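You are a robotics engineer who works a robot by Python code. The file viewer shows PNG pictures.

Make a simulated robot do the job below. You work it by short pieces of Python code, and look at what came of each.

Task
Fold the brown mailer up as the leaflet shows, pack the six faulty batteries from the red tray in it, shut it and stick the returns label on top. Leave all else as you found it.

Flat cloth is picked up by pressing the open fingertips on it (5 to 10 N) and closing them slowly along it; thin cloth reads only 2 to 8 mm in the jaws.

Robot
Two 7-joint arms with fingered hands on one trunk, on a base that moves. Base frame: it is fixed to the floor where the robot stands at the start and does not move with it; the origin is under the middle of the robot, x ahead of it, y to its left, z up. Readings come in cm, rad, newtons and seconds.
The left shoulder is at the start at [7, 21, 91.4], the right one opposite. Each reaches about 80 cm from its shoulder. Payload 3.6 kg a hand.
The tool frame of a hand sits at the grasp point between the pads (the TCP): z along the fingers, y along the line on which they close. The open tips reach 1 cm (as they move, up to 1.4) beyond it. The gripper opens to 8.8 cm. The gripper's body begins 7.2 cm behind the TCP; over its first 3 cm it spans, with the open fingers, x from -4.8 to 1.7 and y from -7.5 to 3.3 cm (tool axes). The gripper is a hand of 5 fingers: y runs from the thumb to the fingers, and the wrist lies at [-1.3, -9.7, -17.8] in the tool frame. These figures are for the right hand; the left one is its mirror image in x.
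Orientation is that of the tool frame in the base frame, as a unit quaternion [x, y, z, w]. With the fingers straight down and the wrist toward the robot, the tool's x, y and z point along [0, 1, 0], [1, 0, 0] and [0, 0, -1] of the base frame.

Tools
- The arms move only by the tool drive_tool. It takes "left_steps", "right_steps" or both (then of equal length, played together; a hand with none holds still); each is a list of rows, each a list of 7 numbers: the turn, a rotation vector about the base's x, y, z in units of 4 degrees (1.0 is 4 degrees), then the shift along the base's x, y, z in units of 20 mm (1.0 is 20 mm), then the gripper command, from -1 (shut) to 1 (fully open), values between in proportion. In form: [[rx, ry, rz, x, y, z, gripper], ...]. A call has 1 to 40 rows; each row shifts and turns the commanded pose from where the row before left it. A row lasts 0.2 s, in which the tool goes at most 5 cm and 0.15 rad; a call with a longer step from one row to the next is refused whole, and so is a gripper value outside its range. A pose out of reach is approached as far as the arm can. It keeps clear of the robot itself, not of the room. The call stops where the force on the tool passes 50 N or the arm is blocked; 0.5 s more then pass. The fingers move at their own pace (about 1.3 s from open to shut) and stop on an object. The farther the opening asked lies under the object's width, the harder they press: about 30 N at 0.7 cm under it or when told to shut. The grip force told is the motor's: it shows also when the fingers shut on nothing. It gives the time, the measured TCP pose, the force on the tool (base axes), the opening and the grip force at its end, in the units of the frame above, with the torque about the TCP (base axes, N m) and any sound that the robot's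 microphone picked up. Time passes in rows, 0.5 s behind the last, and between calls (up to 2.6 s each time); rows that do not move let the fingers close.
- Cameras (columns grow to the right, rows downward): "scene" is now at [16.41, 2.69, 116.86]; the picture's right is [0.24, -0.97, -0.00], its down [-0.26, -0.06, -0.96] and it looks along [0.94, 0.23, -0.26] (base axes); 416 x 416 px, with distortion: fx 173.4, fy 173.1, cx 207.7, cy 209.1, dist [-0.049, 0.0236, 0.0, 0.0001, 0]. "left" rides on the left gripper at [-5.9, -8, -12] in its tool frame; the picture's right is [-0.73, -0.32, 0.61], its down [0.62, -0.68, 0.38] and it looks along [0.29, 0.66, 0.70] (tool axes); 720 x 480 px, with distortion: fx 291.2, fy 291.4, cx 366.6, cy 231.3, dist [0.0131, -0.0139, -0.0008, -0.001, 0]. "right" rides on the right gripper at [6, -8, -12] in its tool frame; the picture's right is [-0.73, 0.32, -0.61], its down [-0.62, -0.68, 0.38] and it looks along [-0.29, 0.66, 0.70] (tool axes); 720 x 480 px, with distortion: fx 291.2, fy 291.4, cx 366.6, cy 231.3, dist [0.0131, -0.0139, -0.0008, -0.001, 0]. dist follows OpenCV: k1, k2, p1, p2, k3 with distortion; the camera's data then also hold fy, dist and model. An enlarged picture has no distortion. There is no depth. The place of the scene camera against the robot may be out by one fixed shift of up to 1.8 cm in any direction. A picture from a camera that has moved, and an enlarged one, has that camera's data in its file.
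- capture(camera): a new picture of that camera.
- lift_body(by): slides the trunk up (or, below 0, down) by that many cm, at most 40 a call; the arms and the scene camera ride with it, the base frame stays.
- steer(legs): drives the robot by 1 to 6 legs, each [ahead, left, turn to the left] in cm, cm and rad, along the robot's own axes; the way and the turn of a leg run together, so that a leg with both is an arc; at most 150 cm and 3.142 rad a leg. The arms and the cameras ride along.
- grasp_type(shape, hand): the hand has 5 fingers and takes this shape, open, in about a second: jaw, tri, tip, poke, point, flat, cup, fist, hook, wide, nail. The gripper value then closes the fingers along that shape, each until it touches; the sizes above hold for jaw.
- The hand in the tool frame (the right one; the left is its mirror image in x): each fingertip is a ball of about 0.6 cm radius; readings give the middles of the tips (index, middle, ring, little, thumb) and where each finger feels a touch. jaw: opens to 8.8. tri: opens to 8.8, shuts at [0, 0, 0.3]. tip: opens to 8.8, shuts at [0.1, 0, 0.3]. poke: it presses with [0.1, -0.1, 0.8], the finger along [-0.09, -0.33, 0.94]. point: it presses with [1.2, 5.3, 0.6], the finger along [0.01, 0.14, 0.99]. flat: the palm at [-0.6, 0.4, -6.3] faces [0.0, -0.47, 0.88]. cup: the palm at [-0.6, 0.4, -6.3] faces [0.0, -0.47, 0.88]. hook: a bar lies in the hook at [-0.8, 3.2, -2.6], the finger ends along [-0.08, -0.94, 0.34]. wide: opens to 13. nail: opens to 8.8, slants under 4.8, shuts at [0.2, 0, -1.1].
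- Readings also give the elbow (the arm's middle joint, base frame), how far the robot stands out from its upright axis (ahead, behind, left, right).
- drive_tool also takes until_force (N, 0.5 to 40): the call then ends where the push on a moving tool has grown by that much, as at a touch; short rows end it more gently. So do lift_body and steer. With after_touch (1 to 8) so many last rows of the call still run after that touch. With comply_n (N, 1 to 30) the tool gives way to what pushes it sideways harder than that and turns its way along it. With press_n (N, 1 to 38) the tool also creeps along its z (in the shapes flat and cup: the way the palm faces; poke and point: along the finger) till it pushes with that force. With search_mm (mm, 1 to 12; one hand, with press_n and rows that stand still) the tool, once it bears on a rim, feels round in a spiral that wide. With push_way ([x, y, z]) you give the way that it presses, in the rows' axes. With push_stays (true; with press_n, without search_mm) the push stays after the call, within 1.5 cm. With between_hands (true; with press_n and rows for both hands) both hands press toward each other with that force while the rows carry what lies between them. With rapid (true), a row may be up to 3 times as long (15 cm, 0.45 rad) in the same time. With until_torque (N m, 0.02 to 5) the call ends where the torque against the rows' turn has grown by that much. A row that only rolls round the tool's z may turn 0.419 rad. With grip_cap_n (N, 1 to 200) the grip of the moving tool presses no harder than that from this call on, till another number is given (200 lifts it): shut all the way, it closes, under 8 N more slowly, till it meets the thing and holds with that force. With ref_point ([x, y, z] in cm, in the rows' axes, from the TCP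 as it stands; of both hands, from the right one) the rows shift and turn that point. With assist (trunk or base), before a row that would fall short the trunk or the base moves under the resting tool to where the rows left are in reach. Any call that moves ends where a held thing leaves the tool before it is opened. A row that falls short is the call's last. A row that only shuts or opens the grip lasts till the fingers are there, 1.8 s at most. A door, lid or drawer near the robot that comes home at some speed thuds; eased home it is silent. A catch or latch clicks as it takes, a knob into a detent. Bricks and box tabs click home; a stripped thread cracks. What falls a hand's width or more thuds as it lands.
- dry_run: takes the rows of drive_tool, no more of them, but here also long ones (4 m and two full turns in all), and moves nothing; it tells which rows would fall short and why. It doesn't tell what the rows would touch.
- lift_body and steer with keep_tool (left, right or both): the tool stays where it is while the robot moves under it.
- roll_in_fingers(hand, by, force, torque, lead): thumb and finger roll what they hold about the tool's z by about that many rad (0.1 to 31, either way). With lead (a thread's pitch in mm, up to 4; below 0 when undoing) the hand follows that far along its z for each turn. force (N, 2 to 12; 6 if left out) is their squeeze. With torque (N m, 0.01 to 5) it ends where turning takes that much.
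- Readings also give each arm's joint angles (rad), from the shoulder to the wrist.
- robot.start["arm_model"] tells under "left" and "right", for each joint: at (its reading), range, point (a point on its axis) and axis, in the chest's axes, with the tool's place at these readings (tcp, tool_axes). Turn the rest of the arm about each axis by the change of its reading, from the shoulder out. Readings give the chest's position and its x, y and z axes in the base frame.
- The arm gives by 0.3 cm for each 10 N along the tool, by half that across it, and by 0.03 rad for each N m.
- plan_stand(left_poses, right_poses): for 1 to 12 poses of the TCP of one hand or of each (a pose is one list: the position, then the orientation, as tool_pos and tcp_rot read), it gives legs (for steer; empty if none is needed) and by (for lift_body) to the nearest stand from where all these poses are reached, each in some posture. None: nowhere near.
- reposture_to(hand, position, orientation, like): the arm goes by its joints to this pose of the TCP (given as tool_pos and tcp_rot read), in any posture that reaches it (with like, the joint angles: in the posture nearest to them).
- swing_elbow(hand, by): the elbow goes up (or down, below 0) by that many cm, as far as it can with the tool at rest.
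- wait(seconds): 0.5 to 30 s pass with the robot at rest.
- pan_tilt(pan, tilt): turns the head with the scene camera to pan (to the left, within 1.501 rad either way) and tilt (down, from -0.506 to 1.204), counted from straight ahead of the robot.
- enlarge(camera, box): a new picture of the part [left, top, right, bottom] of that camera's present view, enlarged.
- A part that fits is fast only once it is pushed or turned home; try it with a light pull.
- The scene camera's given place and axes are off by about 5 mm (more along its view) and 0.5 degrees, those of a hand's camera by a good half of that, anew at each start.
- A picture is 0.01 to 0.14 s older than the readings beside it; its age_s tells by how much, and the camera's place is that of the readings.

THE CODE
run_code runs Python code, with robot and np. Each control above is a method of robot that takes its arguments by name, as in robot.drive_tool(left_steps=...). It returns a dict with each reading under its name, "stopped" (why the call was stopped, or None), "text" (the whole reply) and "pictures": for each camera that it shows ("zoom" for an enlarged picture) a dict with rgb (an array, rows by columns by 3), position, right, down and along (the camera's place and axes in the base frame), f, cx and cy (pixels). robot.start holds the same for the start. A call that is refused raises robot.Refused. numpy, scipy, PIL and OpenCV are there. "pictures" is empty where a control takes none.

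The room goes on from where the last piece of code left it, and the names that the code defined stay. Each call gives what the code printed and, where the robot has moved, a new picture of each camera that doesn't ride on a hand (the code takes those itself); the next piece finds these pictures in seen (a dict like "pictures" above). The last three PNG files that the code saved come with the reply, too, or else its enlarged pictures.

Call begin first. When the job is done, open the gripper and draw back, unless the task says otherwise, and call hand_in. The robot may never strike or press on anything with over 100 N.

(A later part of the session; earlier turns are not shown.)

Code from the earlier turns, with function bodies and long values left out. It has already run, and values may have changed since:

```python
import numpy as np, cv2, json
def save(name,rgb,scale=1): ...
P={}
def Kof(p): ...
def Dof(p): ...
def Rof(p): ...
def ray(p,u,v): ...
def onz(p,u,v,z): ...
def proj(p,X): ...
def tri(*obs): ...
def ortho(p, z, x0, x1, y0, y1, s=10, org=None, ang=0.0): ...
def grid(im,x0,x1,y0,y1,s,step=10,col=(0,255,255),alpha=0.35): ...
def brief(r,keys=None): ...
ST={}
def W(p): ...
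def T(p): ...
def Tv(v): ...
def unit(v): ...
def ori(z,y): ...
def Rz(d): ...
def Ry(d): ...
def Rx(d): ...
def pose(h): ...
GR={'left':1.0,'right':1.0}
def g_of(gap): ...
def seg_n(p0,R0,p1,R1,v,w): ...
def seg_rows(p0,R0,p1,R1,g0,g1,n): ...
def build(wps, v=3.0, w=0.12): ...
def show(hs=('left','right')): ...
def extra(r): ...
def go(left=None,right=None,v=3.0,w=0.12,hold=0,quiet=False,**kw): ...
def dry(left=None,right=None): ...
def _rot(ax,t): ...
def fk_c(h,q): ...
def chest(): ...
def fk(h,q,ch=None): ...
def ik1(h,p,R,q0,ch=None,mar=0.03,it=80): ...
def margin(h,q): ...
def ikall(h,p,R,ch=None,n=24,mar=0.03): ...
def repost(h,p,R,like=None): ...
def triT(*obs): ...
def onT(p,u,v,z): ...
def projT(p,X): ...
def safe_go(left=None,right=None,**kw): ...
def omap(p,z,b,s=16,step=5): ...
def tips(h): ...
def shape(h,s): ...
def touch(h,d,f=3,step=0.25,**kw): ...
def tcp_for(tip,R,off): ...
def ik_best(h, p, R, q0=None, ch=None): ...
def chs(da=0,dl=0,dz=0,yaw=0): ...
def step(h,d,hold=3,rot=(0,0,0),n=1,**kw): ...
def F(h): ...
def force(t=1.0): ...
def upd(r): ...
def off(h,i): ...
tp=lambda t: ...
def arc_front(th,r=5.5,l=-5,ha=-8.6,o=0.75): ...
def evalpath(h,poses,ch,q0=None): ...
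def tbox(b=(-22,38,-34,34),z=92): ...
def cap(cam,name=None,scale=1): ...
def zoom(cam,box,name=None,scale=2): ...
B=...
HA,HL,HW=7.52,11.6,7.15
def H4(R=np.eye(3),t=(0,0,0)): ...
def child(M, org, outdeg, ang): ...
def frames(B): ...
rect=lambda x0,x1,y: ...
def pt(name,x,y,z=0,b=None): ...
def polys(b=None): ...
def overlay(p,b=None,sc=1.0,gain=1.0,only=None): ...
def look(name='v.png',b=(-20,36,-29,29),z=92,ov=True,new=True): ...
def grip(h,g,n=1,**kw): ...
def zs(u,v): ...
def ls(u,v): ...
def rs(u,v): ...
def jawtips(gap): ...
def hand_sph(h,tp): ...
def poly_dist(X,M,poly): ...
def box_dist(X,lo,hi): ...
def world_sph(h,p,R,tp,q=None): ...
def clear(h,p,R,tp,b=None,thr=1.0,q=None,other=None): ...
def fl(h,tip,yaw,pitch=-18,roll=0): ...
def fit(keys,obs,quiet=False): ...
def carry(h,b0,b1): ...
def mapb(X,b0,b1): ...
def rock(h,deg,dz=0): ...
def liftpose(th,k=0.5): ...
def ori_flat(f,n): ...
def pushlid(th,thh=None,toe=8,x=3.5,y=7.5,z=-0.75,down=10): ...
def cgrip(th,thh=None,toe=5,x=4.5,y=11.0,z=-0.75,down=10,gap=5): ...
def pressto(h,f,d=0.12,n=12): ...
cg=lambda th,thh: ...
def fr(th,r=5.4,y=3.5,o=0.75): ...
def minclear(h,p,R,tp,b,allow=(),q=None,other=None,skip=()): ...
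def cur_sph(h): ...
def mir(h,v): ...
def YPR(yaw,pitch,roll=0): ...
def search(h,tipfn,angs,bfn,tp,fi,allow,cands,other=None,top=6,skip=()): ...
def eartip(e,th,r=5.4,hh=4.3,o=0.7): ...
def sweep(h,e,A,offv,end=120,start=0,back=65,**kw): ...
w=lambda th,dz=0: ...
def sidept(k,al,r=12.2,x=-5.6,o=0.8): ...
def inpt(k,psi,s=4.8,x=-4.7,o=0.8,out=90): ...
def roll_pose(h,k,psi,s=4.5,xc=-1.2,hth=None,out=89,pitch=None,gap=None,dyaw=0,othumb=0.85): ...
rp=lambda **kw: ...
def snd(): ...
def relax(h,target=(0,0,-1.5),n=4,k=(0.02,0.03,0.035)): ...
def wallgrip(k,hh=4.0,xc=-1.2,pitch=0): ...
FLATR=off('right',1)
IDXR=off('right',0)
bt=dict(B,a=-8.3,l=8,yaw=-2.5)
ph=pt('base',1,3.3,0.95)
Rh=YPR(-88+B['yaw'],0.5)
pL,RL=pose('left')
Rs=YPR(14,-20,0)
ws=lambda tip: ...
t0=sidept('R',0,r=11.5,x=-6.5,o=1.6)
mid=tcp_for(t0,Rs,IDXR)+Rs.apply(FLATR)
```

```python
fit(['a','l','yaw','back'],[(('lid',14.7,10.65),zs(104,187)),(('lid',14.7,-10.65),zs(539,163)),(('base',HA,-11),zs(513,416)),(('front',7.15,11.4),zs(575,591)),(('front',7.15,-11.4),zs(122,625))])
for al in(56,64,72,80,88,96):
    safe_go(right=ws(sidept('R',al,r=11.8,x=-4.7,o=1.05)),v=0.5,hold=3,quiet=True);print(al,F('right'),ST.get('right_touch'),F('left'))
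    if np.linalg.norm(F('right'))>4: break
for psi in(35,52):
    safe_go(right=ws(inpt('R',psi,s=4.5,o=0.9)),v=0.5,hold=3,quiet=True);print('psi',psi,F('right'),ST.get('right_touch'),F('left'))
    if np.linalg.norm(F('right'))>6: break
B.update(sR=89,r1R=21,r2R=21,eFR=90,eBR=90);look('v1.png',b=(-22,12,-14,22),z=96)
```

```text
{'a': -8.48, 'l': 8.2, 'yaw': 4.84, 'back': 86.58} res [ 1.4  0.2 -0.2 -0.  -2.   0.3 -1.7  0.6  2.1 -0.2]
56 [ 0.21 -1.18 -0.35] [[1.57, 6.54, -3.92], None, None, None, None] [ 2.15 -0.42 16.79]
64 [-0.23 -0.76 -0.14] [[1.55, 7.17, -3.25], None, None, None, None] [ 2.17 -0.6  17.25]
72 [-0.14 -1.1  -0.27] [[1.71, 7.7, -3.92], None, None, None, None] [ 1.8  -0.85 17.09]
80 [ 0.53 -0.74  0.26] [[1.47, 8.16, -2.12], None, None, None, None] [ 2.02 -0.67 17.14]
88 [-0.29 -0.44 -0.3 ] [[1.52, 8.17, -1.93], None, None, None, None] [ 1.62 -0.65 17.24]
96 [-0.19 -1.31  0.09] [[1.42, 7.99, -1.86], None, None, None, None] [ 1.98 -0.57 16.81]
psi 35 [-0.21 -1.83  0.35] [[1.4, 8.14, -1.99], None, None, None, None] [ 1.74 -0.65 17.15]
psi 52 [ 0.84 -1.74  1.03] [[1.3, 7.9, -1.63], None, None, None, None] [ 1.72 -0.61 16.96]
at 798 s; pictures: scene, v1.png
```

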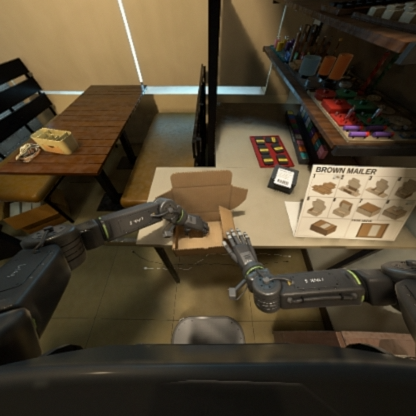

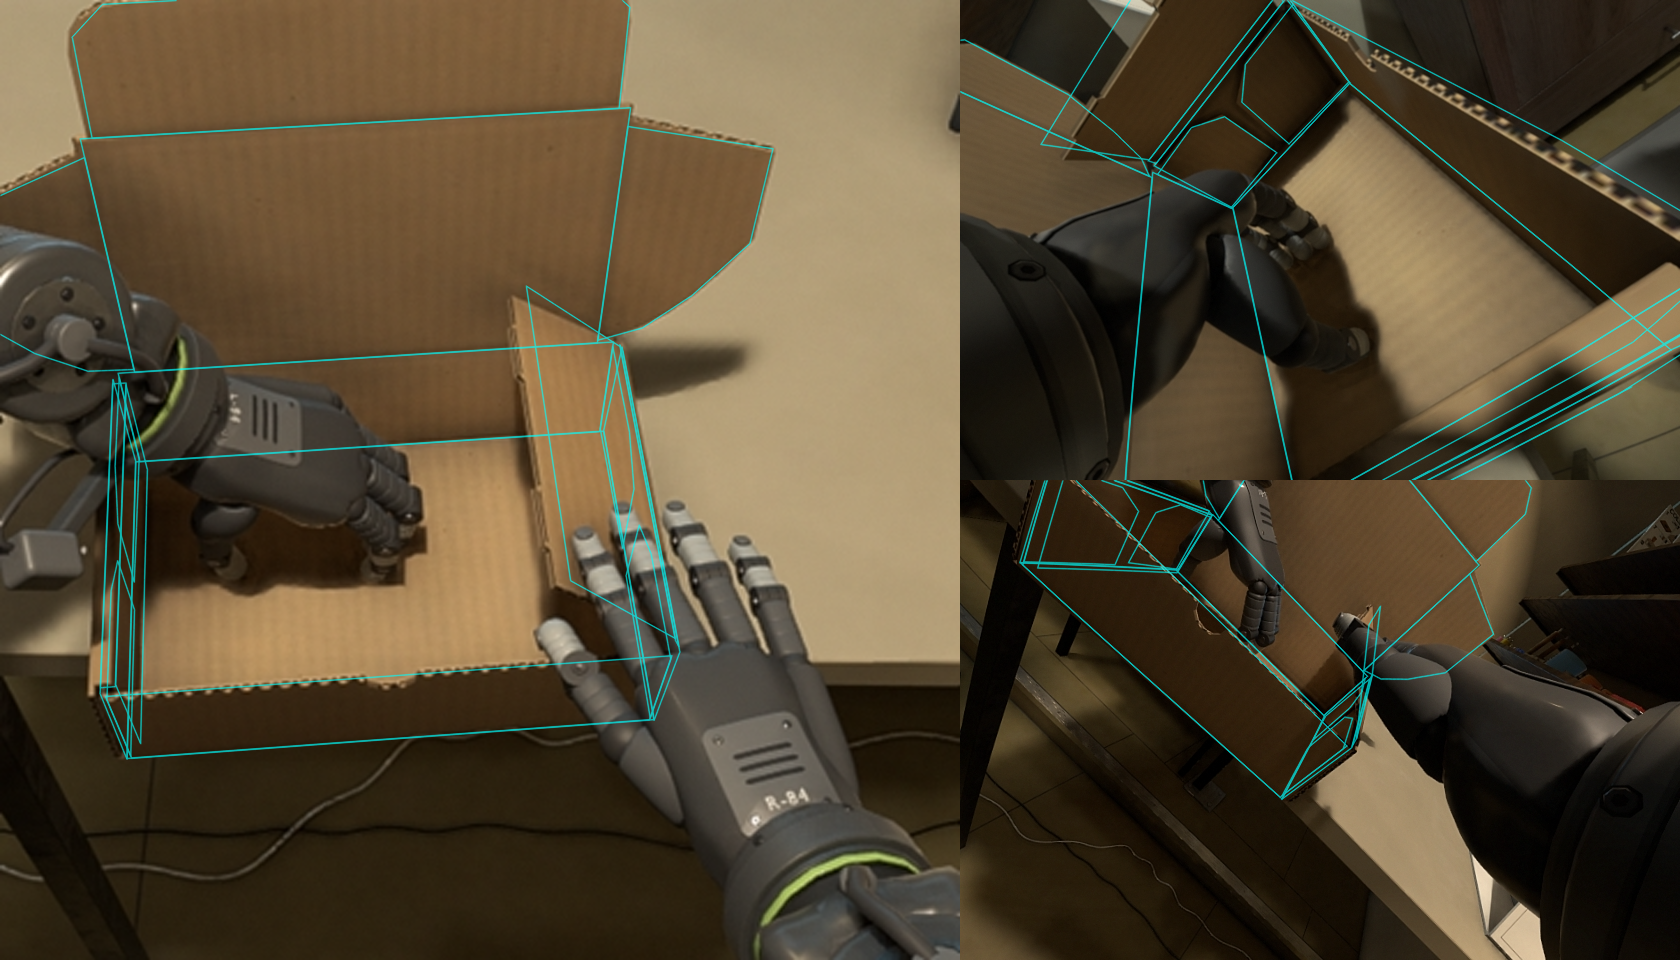

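```python
safe_go(right=[ws(inpt('R',28,s=4.5,o=0.9))]+[ws(sidept('R',al,r=11.8,x=-4.7,o=1.0)) for al in(90,78,66,54,46)],v=0.7,hold=1,quiet=True);print(ST.get('right_touch'))
pR,RR=pose('right');safe_go(right=(pR+[-4,-3,3],RR),v=2,quiet=True)
shape('right','jaw')
B.update(sR=61,r1R=16,r2R=16,eFR=85,eBR=86)
seq=[dict(psi=32,out=58,pitch=-35,gap=8.8,dyaw=-20),dict(psi=32,out=75,pitch=-35,gap=8.8,dyaw=-15),dict(psi=38,pitch=-38,gap=8.8,dyaw=-8),dict(psi=60,pitch=-40,gap=7.5),dict(psi=90),dict(psi=120),dict(psi=150),dict(psi=170)]
for kw in seq:
    (p,R,g),b,gap,pitch=roll_pose('right','R',**kw);q,m=ik_best('right',p,R)
    print(kw['psi'],p,round(gap,1),round(pitch),round(m,2),clear('right',p,R,jawtips(gap),dict(b,eFR=90,eBR=90),thr=3.5,q=q,other=('left',*pose('left'),jawtips(6))).replace('r2R/f0','').replace('r2R/f1',''))
look('v1.png',b=(-22,12,-14,22),z=96)
```

```text
None
32 [ -9.39 -11.96  96.83] 8.8 -35 0.7 :-0.3 :0.0 r2R/f2:0.7 r2R/f3:2.1
32 [-9.34 -8.64 97.72] 8.8 -35 0.7 :-0.2 :0.0 r2R/f2:0.6 r2R/f3:2.3
38 [-9.12 -5.25 97.22] 8.8 -38 0.58 :-0.0 :0.0 r2R/f2:0.5 r2R/f3:2.2
60 [-8.71 -3.33 96.36] 7.5 -40 0.39 eBR/thumb:3.3 eFR/thumb:2.6 sR/thumb:2.4 :0.1 :0.0 r2R/f2:0.3 r2R/f3:1.8 r2R/thumb:3.5
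90 [-8.85 -1.7  95.21] 5.5 -31 0.57 eBR/thumb:1.8 eFR/thumb:0.6 sR/thumb:0.3 :0.0 :0.0 r2R/f2:0.3 r2R/f3:1.4 r2R/thumb:2.0
120 [-8.85 -1.69 93.65] 4.6 -17 0.73 eBR/f3:3.4 eBR/thumb:1.7 eFR/thumb:0.5 sR/thumb:0.2 :0.0 :0.0 r2R/f2:0.2 r2R/f3:1.1 r2R/thumb:2.1
150 [-8.8  -2.27 92.18] 3.1 -7 0.73 base/f0:3.3 base/f1:3.2 base/thumb:2.9 eBR/f0:3.3 eBR/f1:2.7 eBR/f2:2.5 eBR/f3:2.4 eBR/thumb:1.7 eFR/f0:2.4 eFR/f1:2.5 eFR/f2:2.9 eFR/thumb:0.5 sR/f0:2.7 sR/f1:2.8 sR/f2:2.7 sR/f3:2.7 sR/thumb:0.2 :0.0 :0.0 r2R/f2:0.1 r2R/f3:0.7 r2R/palm:3.1 r2R/thumb:2.2 table/f0:3.4 table/f1:3.4 table/thumb:2.9
170 [-8.75 -2.91 91.54] 1.7 -1 0.71 base/f0:2.4 base/f1:2.3 base/f2:2.6 base/thumb:2.5 eBR/f0:2.4 eBR/f1:1.4 eBR/f2:1.1 eBR/f3:1.2 eBR/palm:3.3 eBR/thumb:1.6 eFR/f0:1.1 eFR/f1:1.2 eFR/f2:1.9 eFR/f3:3.0 eFR/palm:3.3 eFR/thumb:0.5 sR/f0:1.4 sR/f1:1.4 sR/f2:1.4 sR/f3:1.5 sR/palm:3.0 sR/thumb:0.3 :0.0 :0.0 r2R/f2:0.1 r2R/f3:0.4 r2R/palm:2.6 r2R/thumb:1.6 table/f0:2.5 table/f1:2.5 table/f2:2.8 table/thumb:2.5
at 805 s; pictures: scene, v1.png
```

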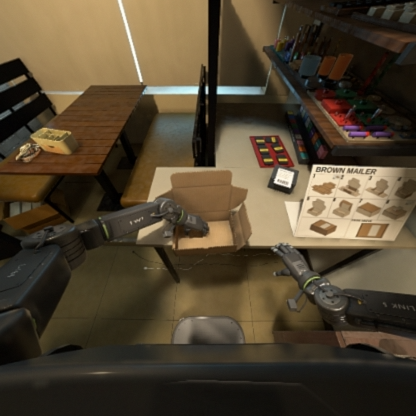

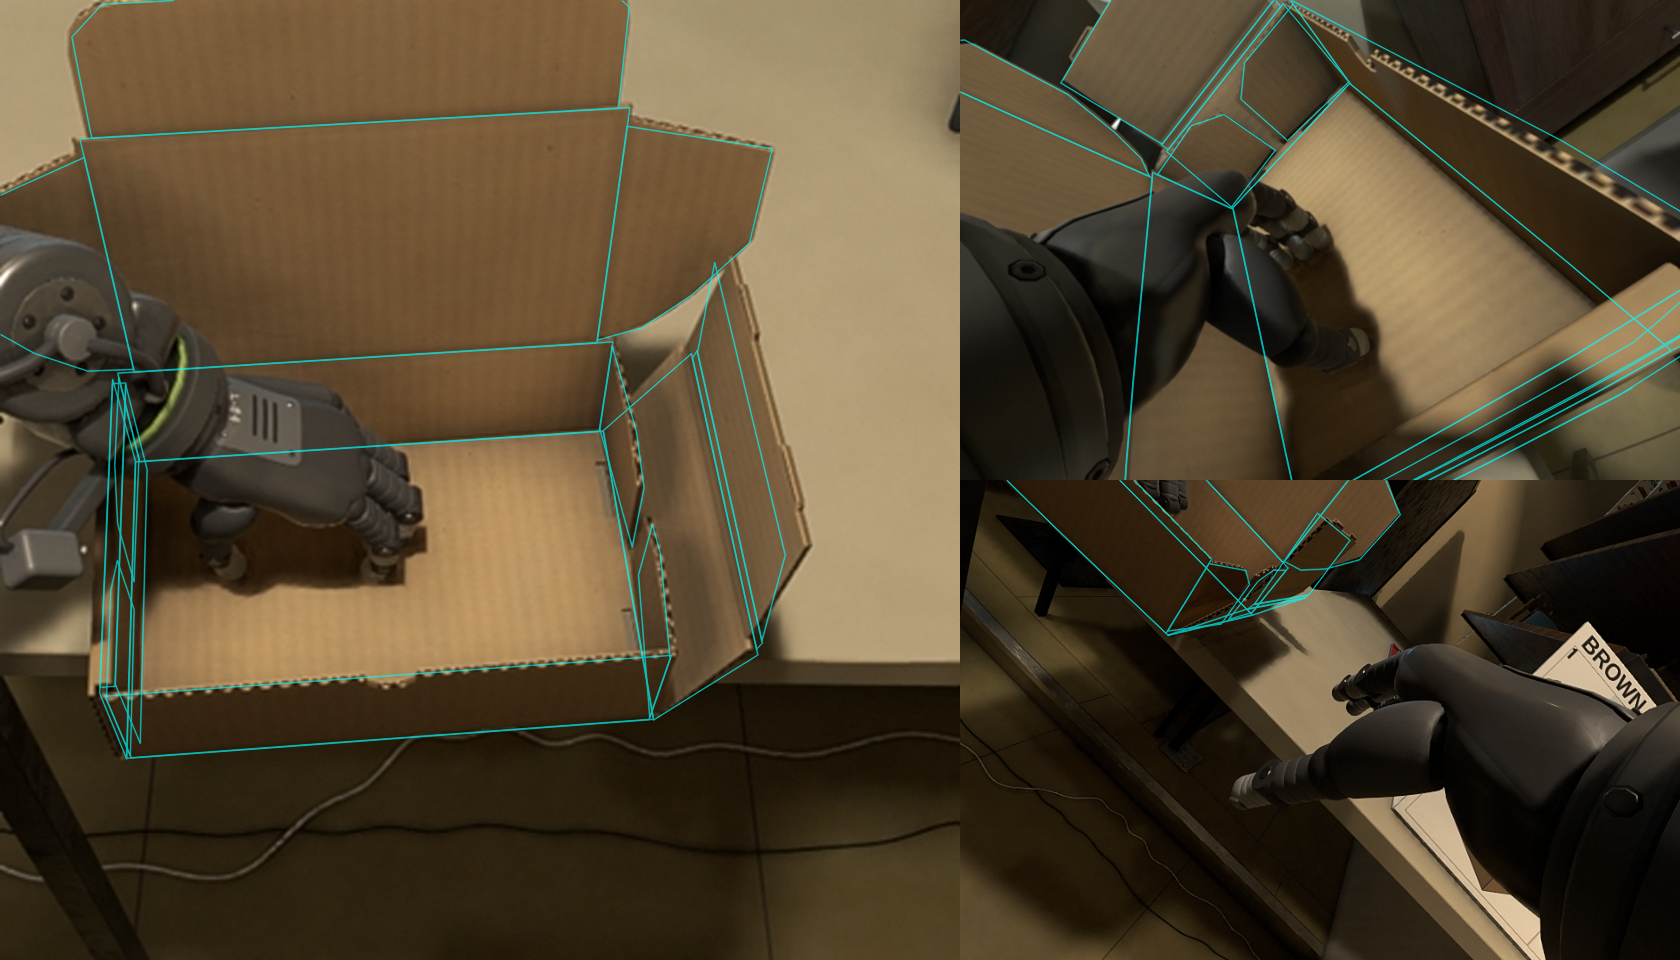

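```python
rp=lambda **kw:roll_pose('right','R',**kw)[0]
p0,R0,g0=rp(psi=24,out=58,pitch=-35,gap=8.8,dyaw=-20)
safe_go(right=[(p0+[-4,-4,2],YPR(55,-30)),(p0+[-0.5,-2,0.3],R0,1.0),(p0,R0,1.0)],v=2,grip_cap_n=15,quiet=True)
for kws in([dict(psi=27,out=68,pitch=-35,gap=8.8,dyaw=-17),dict(psi=30,out=80,pitch=-36,gap=8.8,dyaw=-13),dict(psi=38,pitch=-38,gap=8.8,dyaw=-8)],[dict(psi=50,pitch=-40,gap=8.4,dyaw=-4),dict(psi=62,pitch=-40,gap=7.5)],[dict(psi=77,pitch=-36,gap=6.5),dict(psi=92)]):
    safe_go(right=[rp(**k) for k in kws],v=0.5,w=0.05,hold=3,quiet=True);print(kws[-1],F('right'),ST['right_finger_gap'],ST.get('right_touch'),F('left'))
    if np.linalg.norm(F('right'))>6: raise RuntimeError('force')
B.update(sR=89,r1R=46,r2R=46,eFR=90,eBR=90);look('v1.png',b=(-22,12,-14,22),z=96)
for kws in([dict(psi=106,s=4.6),dict(psi=120,s=4.7)],[dict(psi=132,s=4.9,hth=3.6),dict(psi=144,s=5.1,hth=3.0)],[dict(psi=157,s=5.3,hth=2.3)]):
    safe_go(right=[rp(out=88,**k) for k in kws],v=0.35,w=0.04,hold=3,quiet=True);snd();print(kws[-1],F('right'),ST['right_finger_gap'],ST['right_grip_force'],ST.get('right_touch'),F('left'))
    if np.linalg.norm(F('right'))>7: break
B.update(sR=88,r1R=79,r2R=79);look('v2.png',b=(-22,12,-14,22),z=96)
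```

```text
{'psi': 38, 'pitch': -38, 'gap': 8.8, 'dyaw': -8} [ 0.17 -1.5   0.3 ] 8.57 [None, [-0.56, 5.22, 0.88], None, None, None] [ 1.36 -0.34 17.43]
{'psi': 62, 'pitch': -40, 'gap': 7.5} [ 0.15 -1.07  1.78] 7.38 [None, [-0.87, 4.55, 0.9], None, None, None] [ 1.33 -0.7  16.98]
{'psi': 92} [ 0.7  -5.46  4.9 ] 5.45 [None, [-0.81, 3.38, 1.1], None, None, [-0.04, -3.02, 0.54]] [ 1.67 -0.43 17.01]
Traceback (most recent call last):
  File "code93", line 7, in <module>
    if np.linalg.norm(F('right'))>6: raise RuntimeError('force')
                                     ^^^^^^^^^^^^^^^^^^^^^^^^^^^
RuntimeError: force
at 817 s; pictures: scene
```

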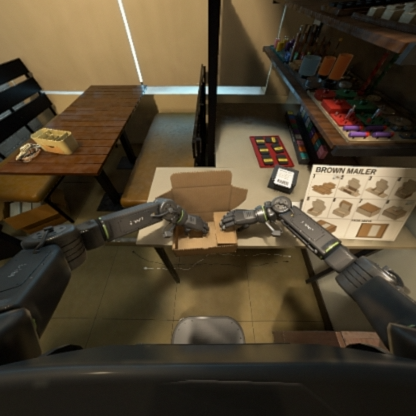

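```python
safe_go(right=rp(psi=92,othumb=1.3,hth=5.3),v=0.3,w=0.05,hold=4,quiet=True);print(F('right'),ST.get('right_touch'))
B.update(sR=89,r1R=46,r2R=46,eFR=90,eBR=90);look('v1.png',b=(-22,12,-14,22),z=96)
```

```text
[ 0.62 -0.19  1.56] [None, [-0.98, 3.56, 0.96], None, None, None]
at 819 s; pictures: scene, v1.png
```

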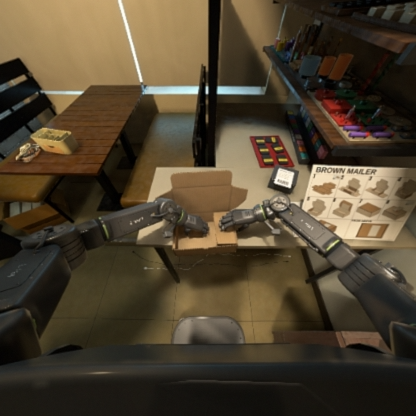

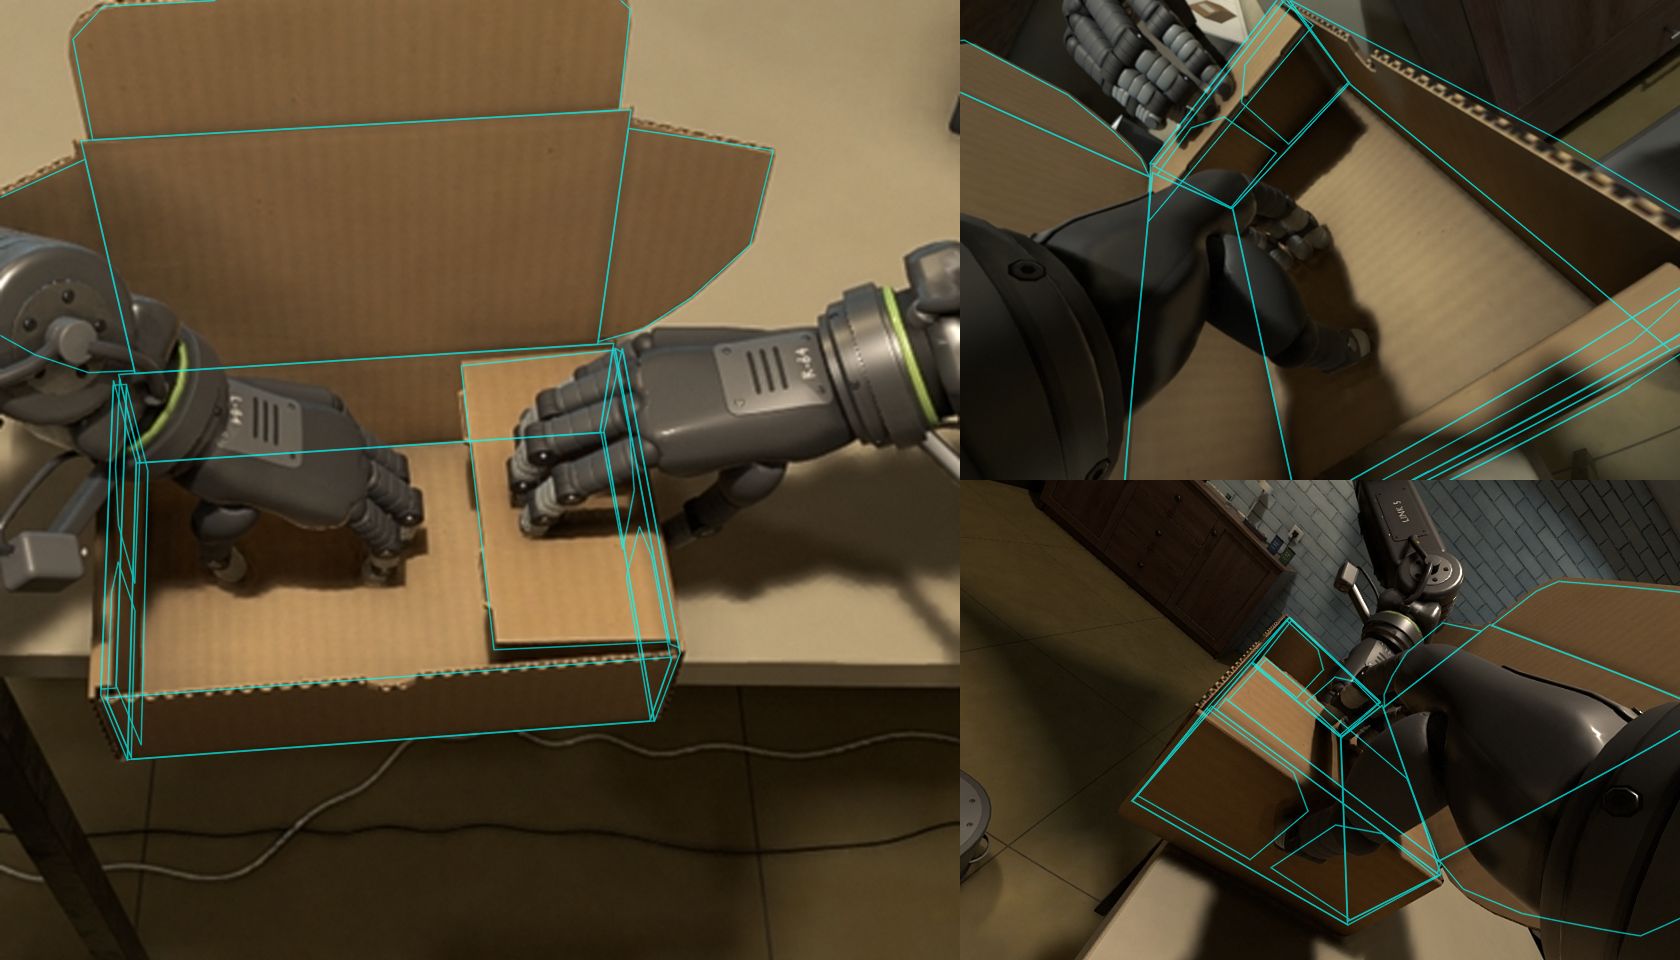

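```python
for kws in([dict(psi=106,s=4.6),dict(psi=120,s=4.7)],[dict(psi=132,s=4.9,hth=3.7),dict(psi=144,s=5.1,hth=3.1)],[dict(psi=156,s=5.2,hth=2.4)]):
    safe_go(right=[rp(out=88.5,othumb=1.2,**k) for k in kws],v=0.35,w=0.04,hold=3,quiet=True);snd();print(kws[-1],F('right'),ST['right_finger_gap'],ST['right_grip_force'],ST.get('right_touch'),F('left'))
    if np.linalg.norm(F('right'))>8: raise RuntimeError('force')
print(tips('right'))
B.update(sR=88,r1R=79,r2R=79);look('v2.png',b=(-22,12,-14,22),z=96)
```

```text
{'psi': 120, 's': 4.7} [ 0.38 -1.48  2.95] 4.8 1.0 [[0.48, 2.68, 0.66], [-1.0, 2.98, 0.88], [-2.34, 2.34, 0.54], None, [-0.01, -2.43, 0.43]] [ 1.36 -0.52 16.94]
{'psi': 144, 's': 5.1, 'hth': 3.1} [-0.16 -1.11  3.72] 3.84 1.0 [[0.45, 2.04, 0.59], None, [-2.3, 1.86, 0.24], None, [-0.11, -2.04, 0.45]] [ 1.55 -0.5  16.77]
{'psi': 156, 's': 5.2, 'hth': 2.4} [ 0.45 -1.77  3.25] 3.24 0.9 [[0.61, 1.65, 0.53], None, [-2.29, 1.6, 0.18], None, [-0.07, -1.7, 0.29]] [ 0.98 -0.56 17.  ]
[[-9.52 -0.42 91.29]
 [-8.02 -0.19 91.3 ]
 [-6.58 -0.28 91.69]
 [-5.33 -0.42 92.61]
 [-8.49 -4.65 90.86]]
at 825 s; pictures: scene, v2.png
```

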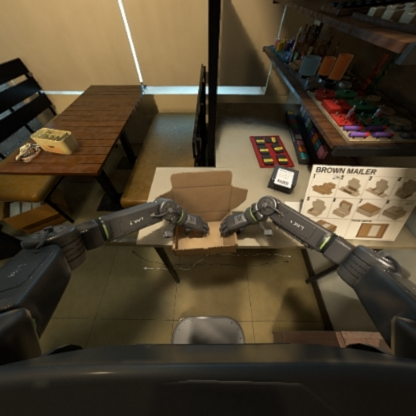

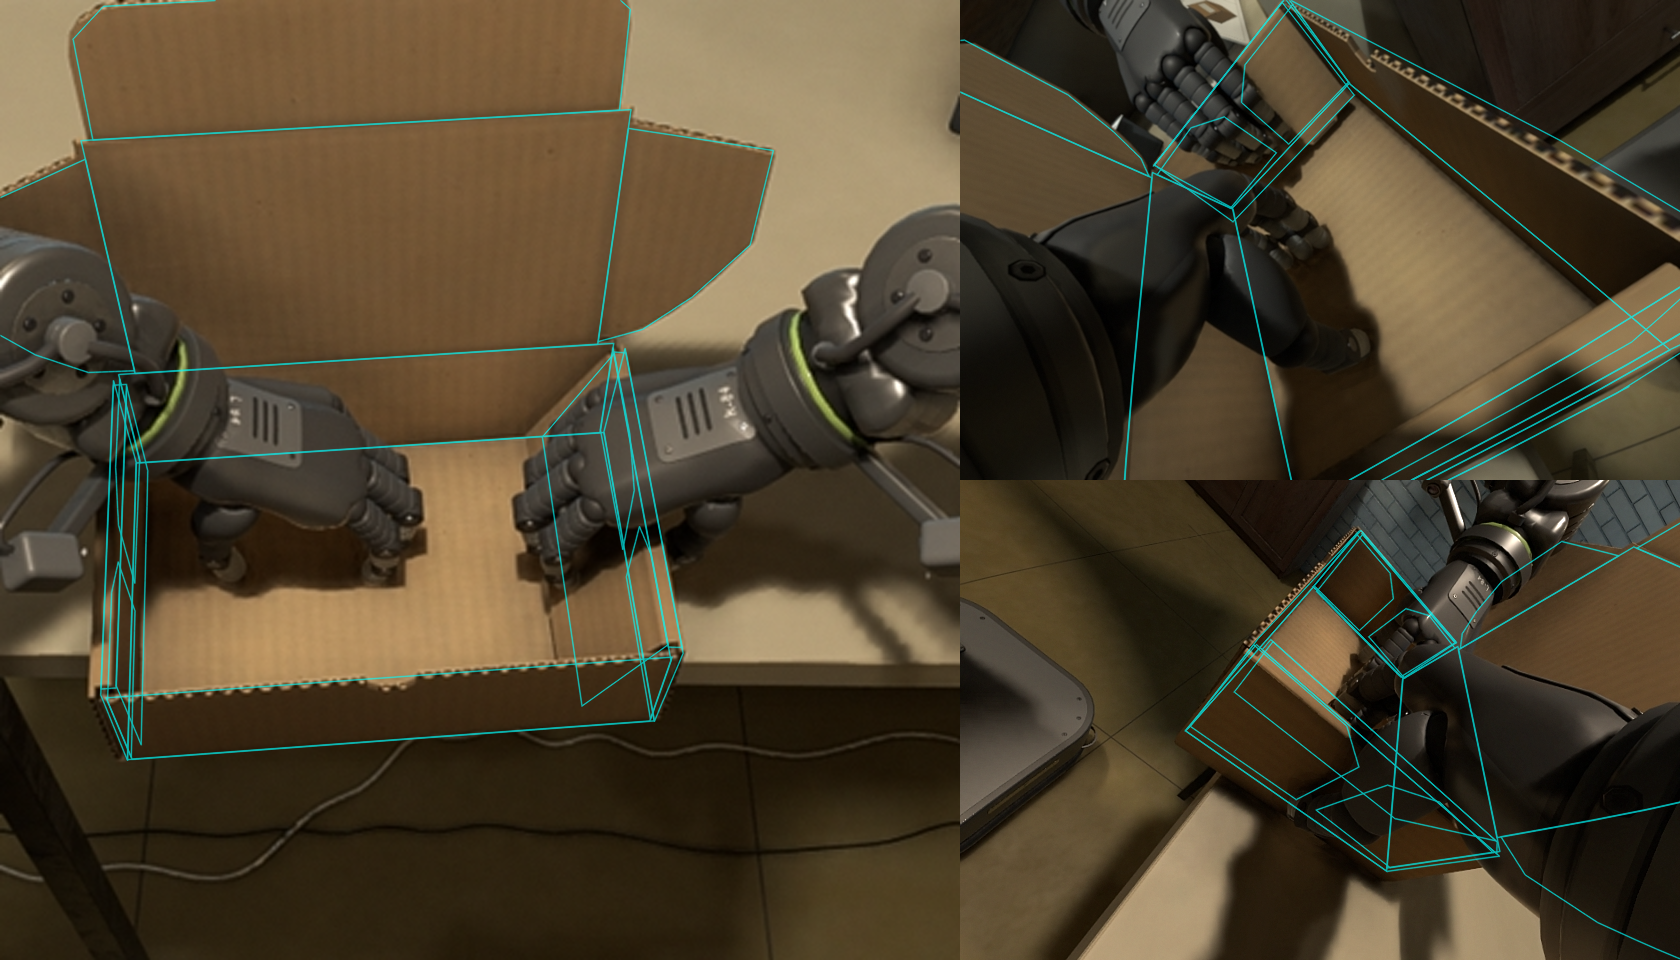

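```python
p,R=pose('right')
go(right=(p+[0,-0.15,-0.9],YPR(90+B['yaw'],-2),g_of(2.9)),v=0.25,hold=4,quiet=True);print(F('right'),ST['right_finger_gap'],tips('right')[:,2])
for capn in(12,20,28):
    grip('right',-1.0,n=4,grip_cap_n=capn);force(0.6);relax('right',target=(0,0,-2))
    if ST['right_finger_gap']<1.3: break
zoom('left',[190,0,430,200],'z1.png',1.5)
```

```text
[ 0.37 -2.25  4.  ] 2.86 [90.04 90.09 90.16 91.32 89.99]
  >> right joints allow a turn about the tool's z of: [0.698, -4.712] | left_touch: [[-0.73, 3.61, 0.89], [0.81, 3.53, 0.93], -, -, [-0.31, -3.67, 0.92]] | right_touch: [[0.48, 1.39, 0.3], [-0.86, 1.39, 0.41], [-2.31, 1.35, 0.07], -, [0.01, -1.39, 0.28]]
right: p[-8.72 -2.6  90.14] z[-0.01  0.04 -1.  ] y[-0.08  1.    0.04] F[ 0.71 -2.3   0.8 ] gap 2.66 gf 12.0 elbow[-29.66 -29.36 115.03]
relaxed [-0.78 -0.51 -0.12] 2.34 11.7 [-8.83 -2.97 90.41]
  >> right joints allow a turn about the tool's z of: [0.698, -4.712] | left_touch: [[-0.81, 3.51, 1.01], [0.84, 3.34, 0.82], -, -, [-0.3, -3.64, 0.83]] | right_touch: [[0.53, 1.22, 0.47], [-0.85, 1.23, 0.3], [-2.32, 1.05, 0.16], -, [-0.02, -1.09, 0.17]]
right: p[-8.87 -3.   90.46] z[-0.01  0.04 -1.  ] y[-0.08  1.    0.04] F[ 0.15 -3.13  0.1 ] gap 1.89 gf 20.3 elbow[-29.8 -29.6 115.3]
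relaxed [ 0.21 -2.48 -1.22] 1.32 19.9 [-8.87 -3.25 90.45]
  >> right joints allow a turn about the tool's z of: [0.698, -4.712] | left_touch: [[-0.81, 3.44, 0.94], [0.77, 3.4, 0.98], -, -, [-0.33, -3.91, 0.87]] | right_touch: [[0.63, 0.64, 0.3], [-0.86, 0.58, 0.2], [-2.29, 0.56, -0.14], [-3.59, 0.57, -1.1], [0.01, -0.4, 0.06]]
right: p[-8.85 -3.2  90.47] z[-0.01  0.04 -1.  ] y[-0.08  1.    0.04] F[-0.18 -3.67 -0.6 ] gap 0.96 gf 27.9 elbow[-29.92 -30.15 115.13]
relaxed [ 0.43  0.22 -1.57] 0.91 28.3 [-8.87 -3.32 90.6 ]
at 843 s; pictures: scene, z1.png
```

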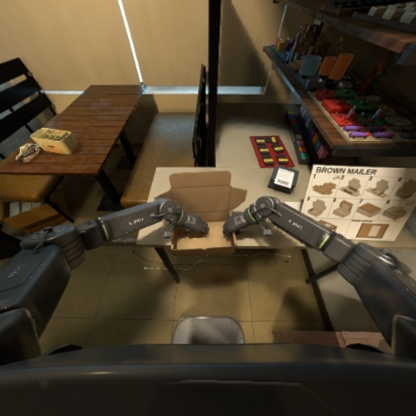

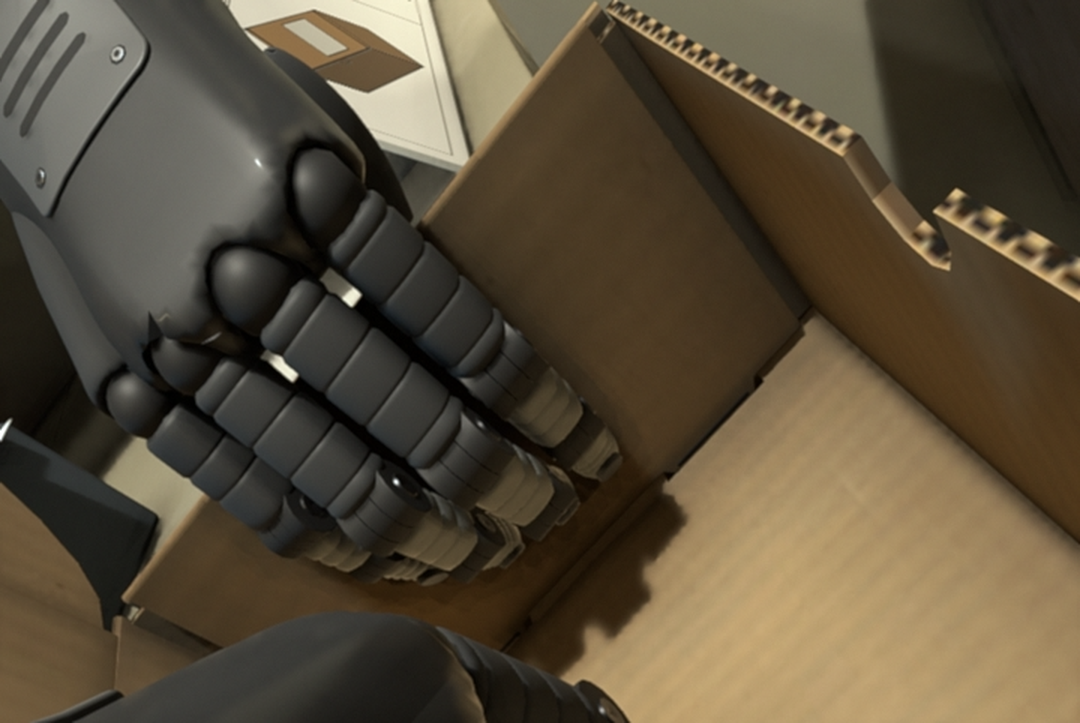

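```python
r=grip('right',g_of(4),n=3,grip_cap_n=200);print('heard' in r['text'])
pR,RR=pose('right');safe_go(right=[(pR+[0,0,8],RR),(pR+[-4,-7,12],YPR(70,-15))],v=1.5,quiet=True);snd()
zoom('left',[190,0,430,200],'z1.png',1.5)
pL,RL=pose('left');safe_go(left=[(pL+[0,0,2],RL),(pL+[-0.5,0,10],RL),(pL+[-5,11,14],YPR(-70,-15))],v=1.5,quiet=True);snd()
B.update(sR=90,r1R=90,r2R=90,back=88);look('v2.png',b=(-22,12,-12,26),z=96,ov=False)
```

```text
>> right joints allow a turn about the tool's z of: [0.698, -4.712] | heard: click, click | left_touch: [[-0.79, 3.58, 0.91], [0.8, 3.37, 0.89], -, -, [-0.25, -3.94, 0.93]]
right: p[-8.76 -3.48 90.76] z[-0.01  0.04 -1.  ] y[-0.08  1.    0.04] F[-0.16  0.16  0.5 ] gap 3.87 gf 0.0 elbow[-29.93 -30.36 115.27]
True
at 853 s; pictures: scene, z1.png, v2.png
```

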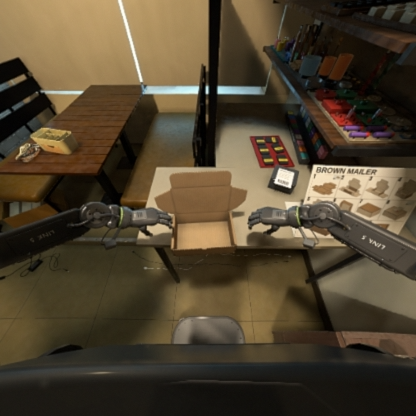

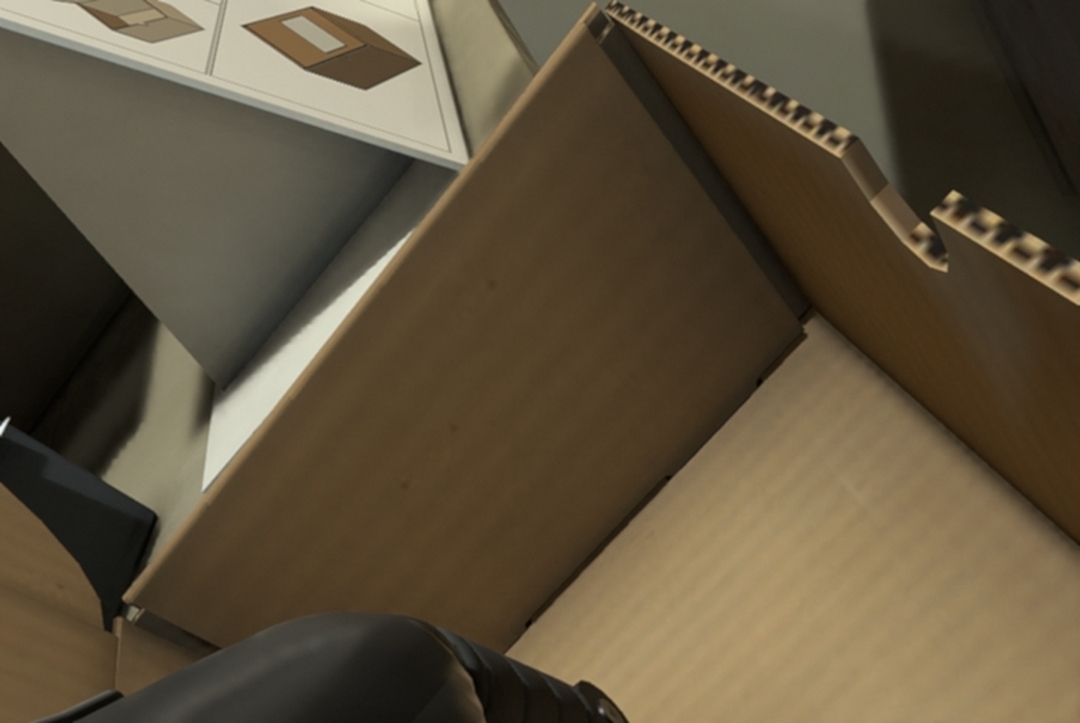

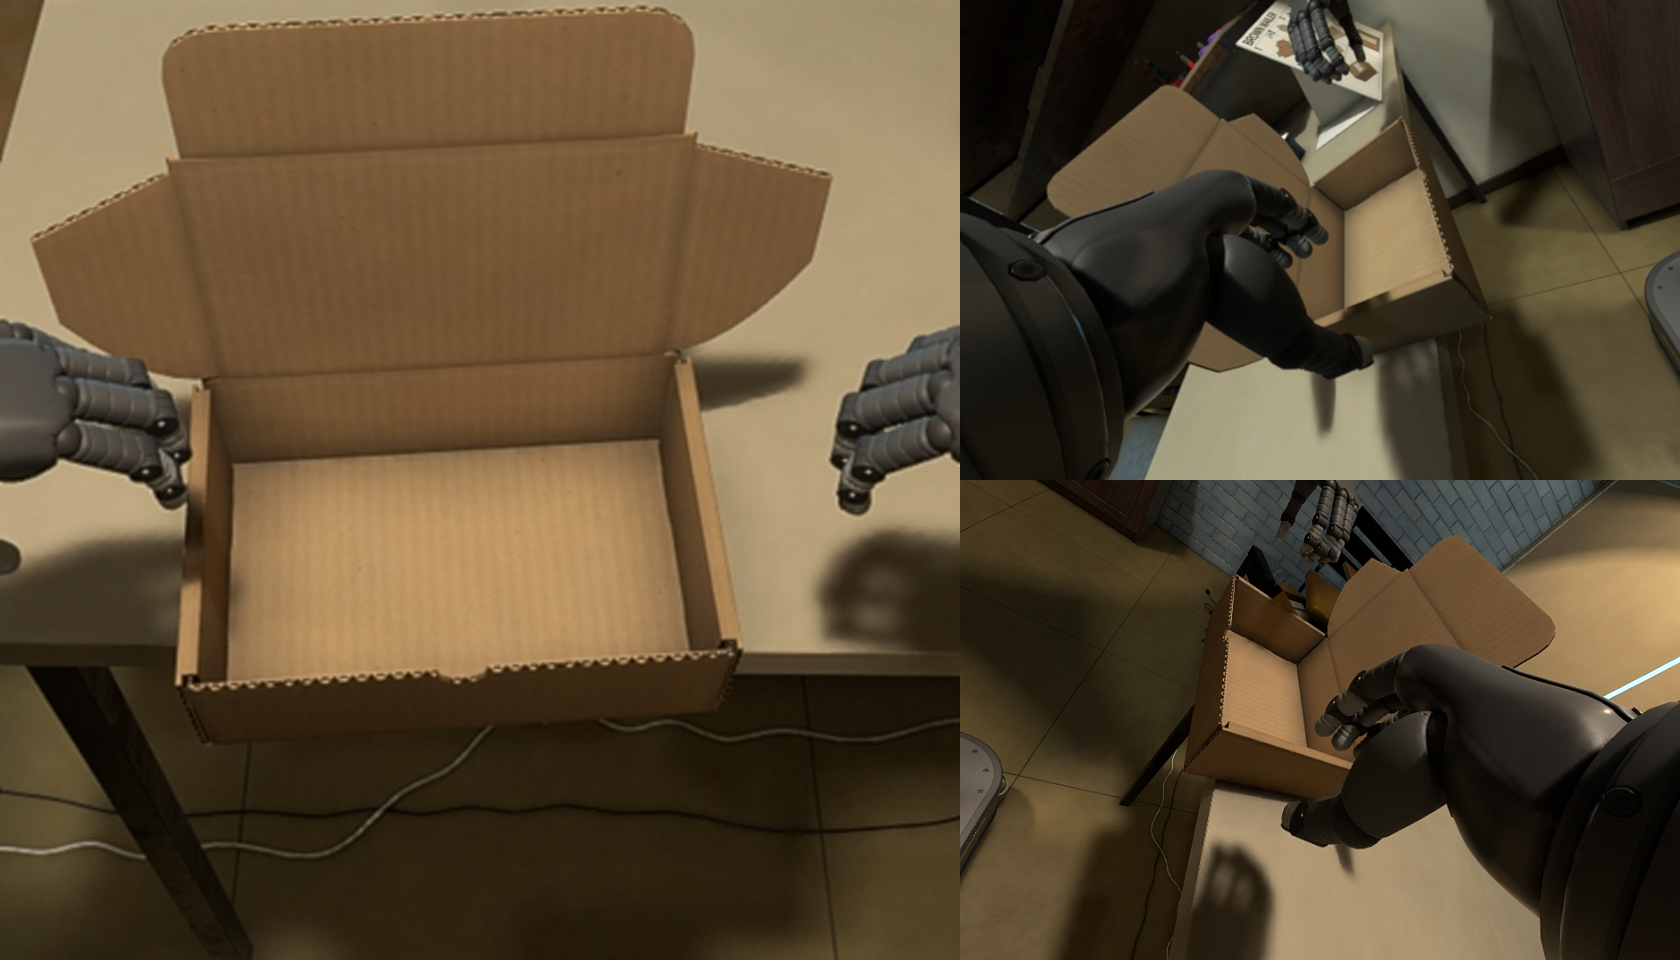

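```python
fit(['a','l','yaw','back'],[(('lid',14.7,10.65),zs(169,160)),(('lid',14.7,-10.65),zs(695,133)),(('base',HA,-10.9),zs(660,438)),(('base',HA,10.9),zs(233,463)),(('front',7.15,11.4),zs(733,650)),(('front',7.15,-11.4),zs(188,685))])
p,R=wallgrip('L');p2,R2=wallgrip('R')
safe_go(left=[(p+[0,0,7],R,g_of(4)),(p,R)],right=[(p2+[0,0,7],R2,g_of(4)),(p2,R2)],v=1.5,quiet=True)
def grip2(gl,gr,n=3,**kw):
    GR['left']=gl;GR['right']=gr;r=upd(robot.drive_tool(left_steps=[[0,0,0,0,0,0,gl]]*n,right_steps=[[0,0,0,0,0,0,gr]]*n,**kw));extra(r);show()
grip2(-1,-1,grip_cap_n=8)
bt=dict(B,a=0,l=17,yaw=0)
wl=carry('left',B,bt);wr=carry('right',B,bt)
safe_go(left=wl,right=wr,v=0.6,w=0.02,hold=2)
grip2(g_of(4),g_of(4),grip_cap_n=200)
pL,RL=pose('left');pR,RR=pose('right')
safe_go(left=[(pL+[0,0,7],RL),(pL+[-14,4,12],YPR(-50,-20))],right=[(pR+[0,0,7],RR),(pR+[-8,-12,14],YPR(50,-20))],v=1.5,quiet=True)
B.update(bt);look('v2.png',b=(-16,22,-4,36),z=96)
p=cap('scene');c=projT(p,[[52,-32,89]])[0];P['t1']=zoom('scene',[c[0]-30,c[1]-30,c[0]+30,c[1]+30],'z1.png',2.3)
```

```text
{'a': -8.54, 'l': 8.71, 'yaw': 4.42, 'back': 86.79} res [ 0.9  0.  -1.   0.3 -2.3  0.   2.4 -0.2 -1.9  0.5  1.9  0.4]
  >> left joints allow a turn about the tool's z of: [4.712, -0.524] | right joints allow a turn about the tool's z of: [1.047, -4.887] | left_touch: [[-0.48, 0.05, 0.5], [0.9, 0.09, 0.3], [2.29, 0.09, -0.02], [3.62, 0.14, -0.95], [0.0, -0.71, 0.3]] | right_touch: [[0.34, 0.32, 0.31], [-0.96, 0.35, 0.33], [-2.27, 0.27, -0.02], [-3.56, 0.3, -0.96], [0.0, -0.6, 0.28]]
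left: p[-10.6   19.75  92.24] z[-0.  0. -1.] y[ 0.07 -1.   -0.  ] F[ 0.36 -2.52  0.5 ] gap 0.08 gf 8.0 elbow[-31.14  47.21 120.46]
right: p[-8.94 -2.61 92.19] z[ 0.  0. -1.] y[-0.07  1.    0.  ] F[-0.59  1.06  0.4 ] gap 0.3 gf 7.7 elbow[-29.55 -30.11 115.64]
  >> left joints allow a turn about the tool's z of: [0.349, -0.698] | right joints allow a turn about the tool's z of: [0.873, -0.524] | left_touch: [[-0.43, 0.21, 0.29], [0.97, 0.23, 0.27], [2.33, 0.17, 0.09], [3.47, 0.23, -0.93], [-0.01, -0.76, 0.24]] | right_touch: [[0.52, 0.2, 0.45], [-1.06, 0.34, 0.31], [-2.38, 0.17, 0.0], [-3.73, 0.31, -1.05], [-0.05, -0.58, 0.31]]
left: p[-1.05 28.34 92.26] z[-0. -0. -1.] y[-0.01 -1.    0.  ] F[ 0.17 -0.79 -0.1 ] gap 0.46 gf 7.7 elbow[-27.09  43.36 120.58]
right: p[-1.18  5.75 92.07] z[ 0.01 -0.01 -1.  ] y[-0.    1.   -0.01] F[ 0.51  1.24 -0.5 ] gap 0.22 gf 8.0 elbow[-24.07 -19.85 116.8 ]
  >> left joints allow a turn about the tool's z of: [0.349, -0.698] | right joints allow a turn about the tool's z of: [0.873, -0.524]
left: p[-1.01 28.36 92.23] z[-0.   -0.01 -1.  ] y[-0.   -1.    0.01] F[-0.4  -0.36  0.4 ] gap 3.79 gf 0.1 elbow[-27.09  43.36 120.58]
right: p[-1.15  5.73 92.08] z[ 0. -0. -1.] y[ 0.  1. -0.] F[-0.36  0.72 -0.2 ] gap 3.81 gf 0.0 elbow[-23.96 -19.99 116.65]
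at 871 s; pictures: scene, v2.png, z1.png
```

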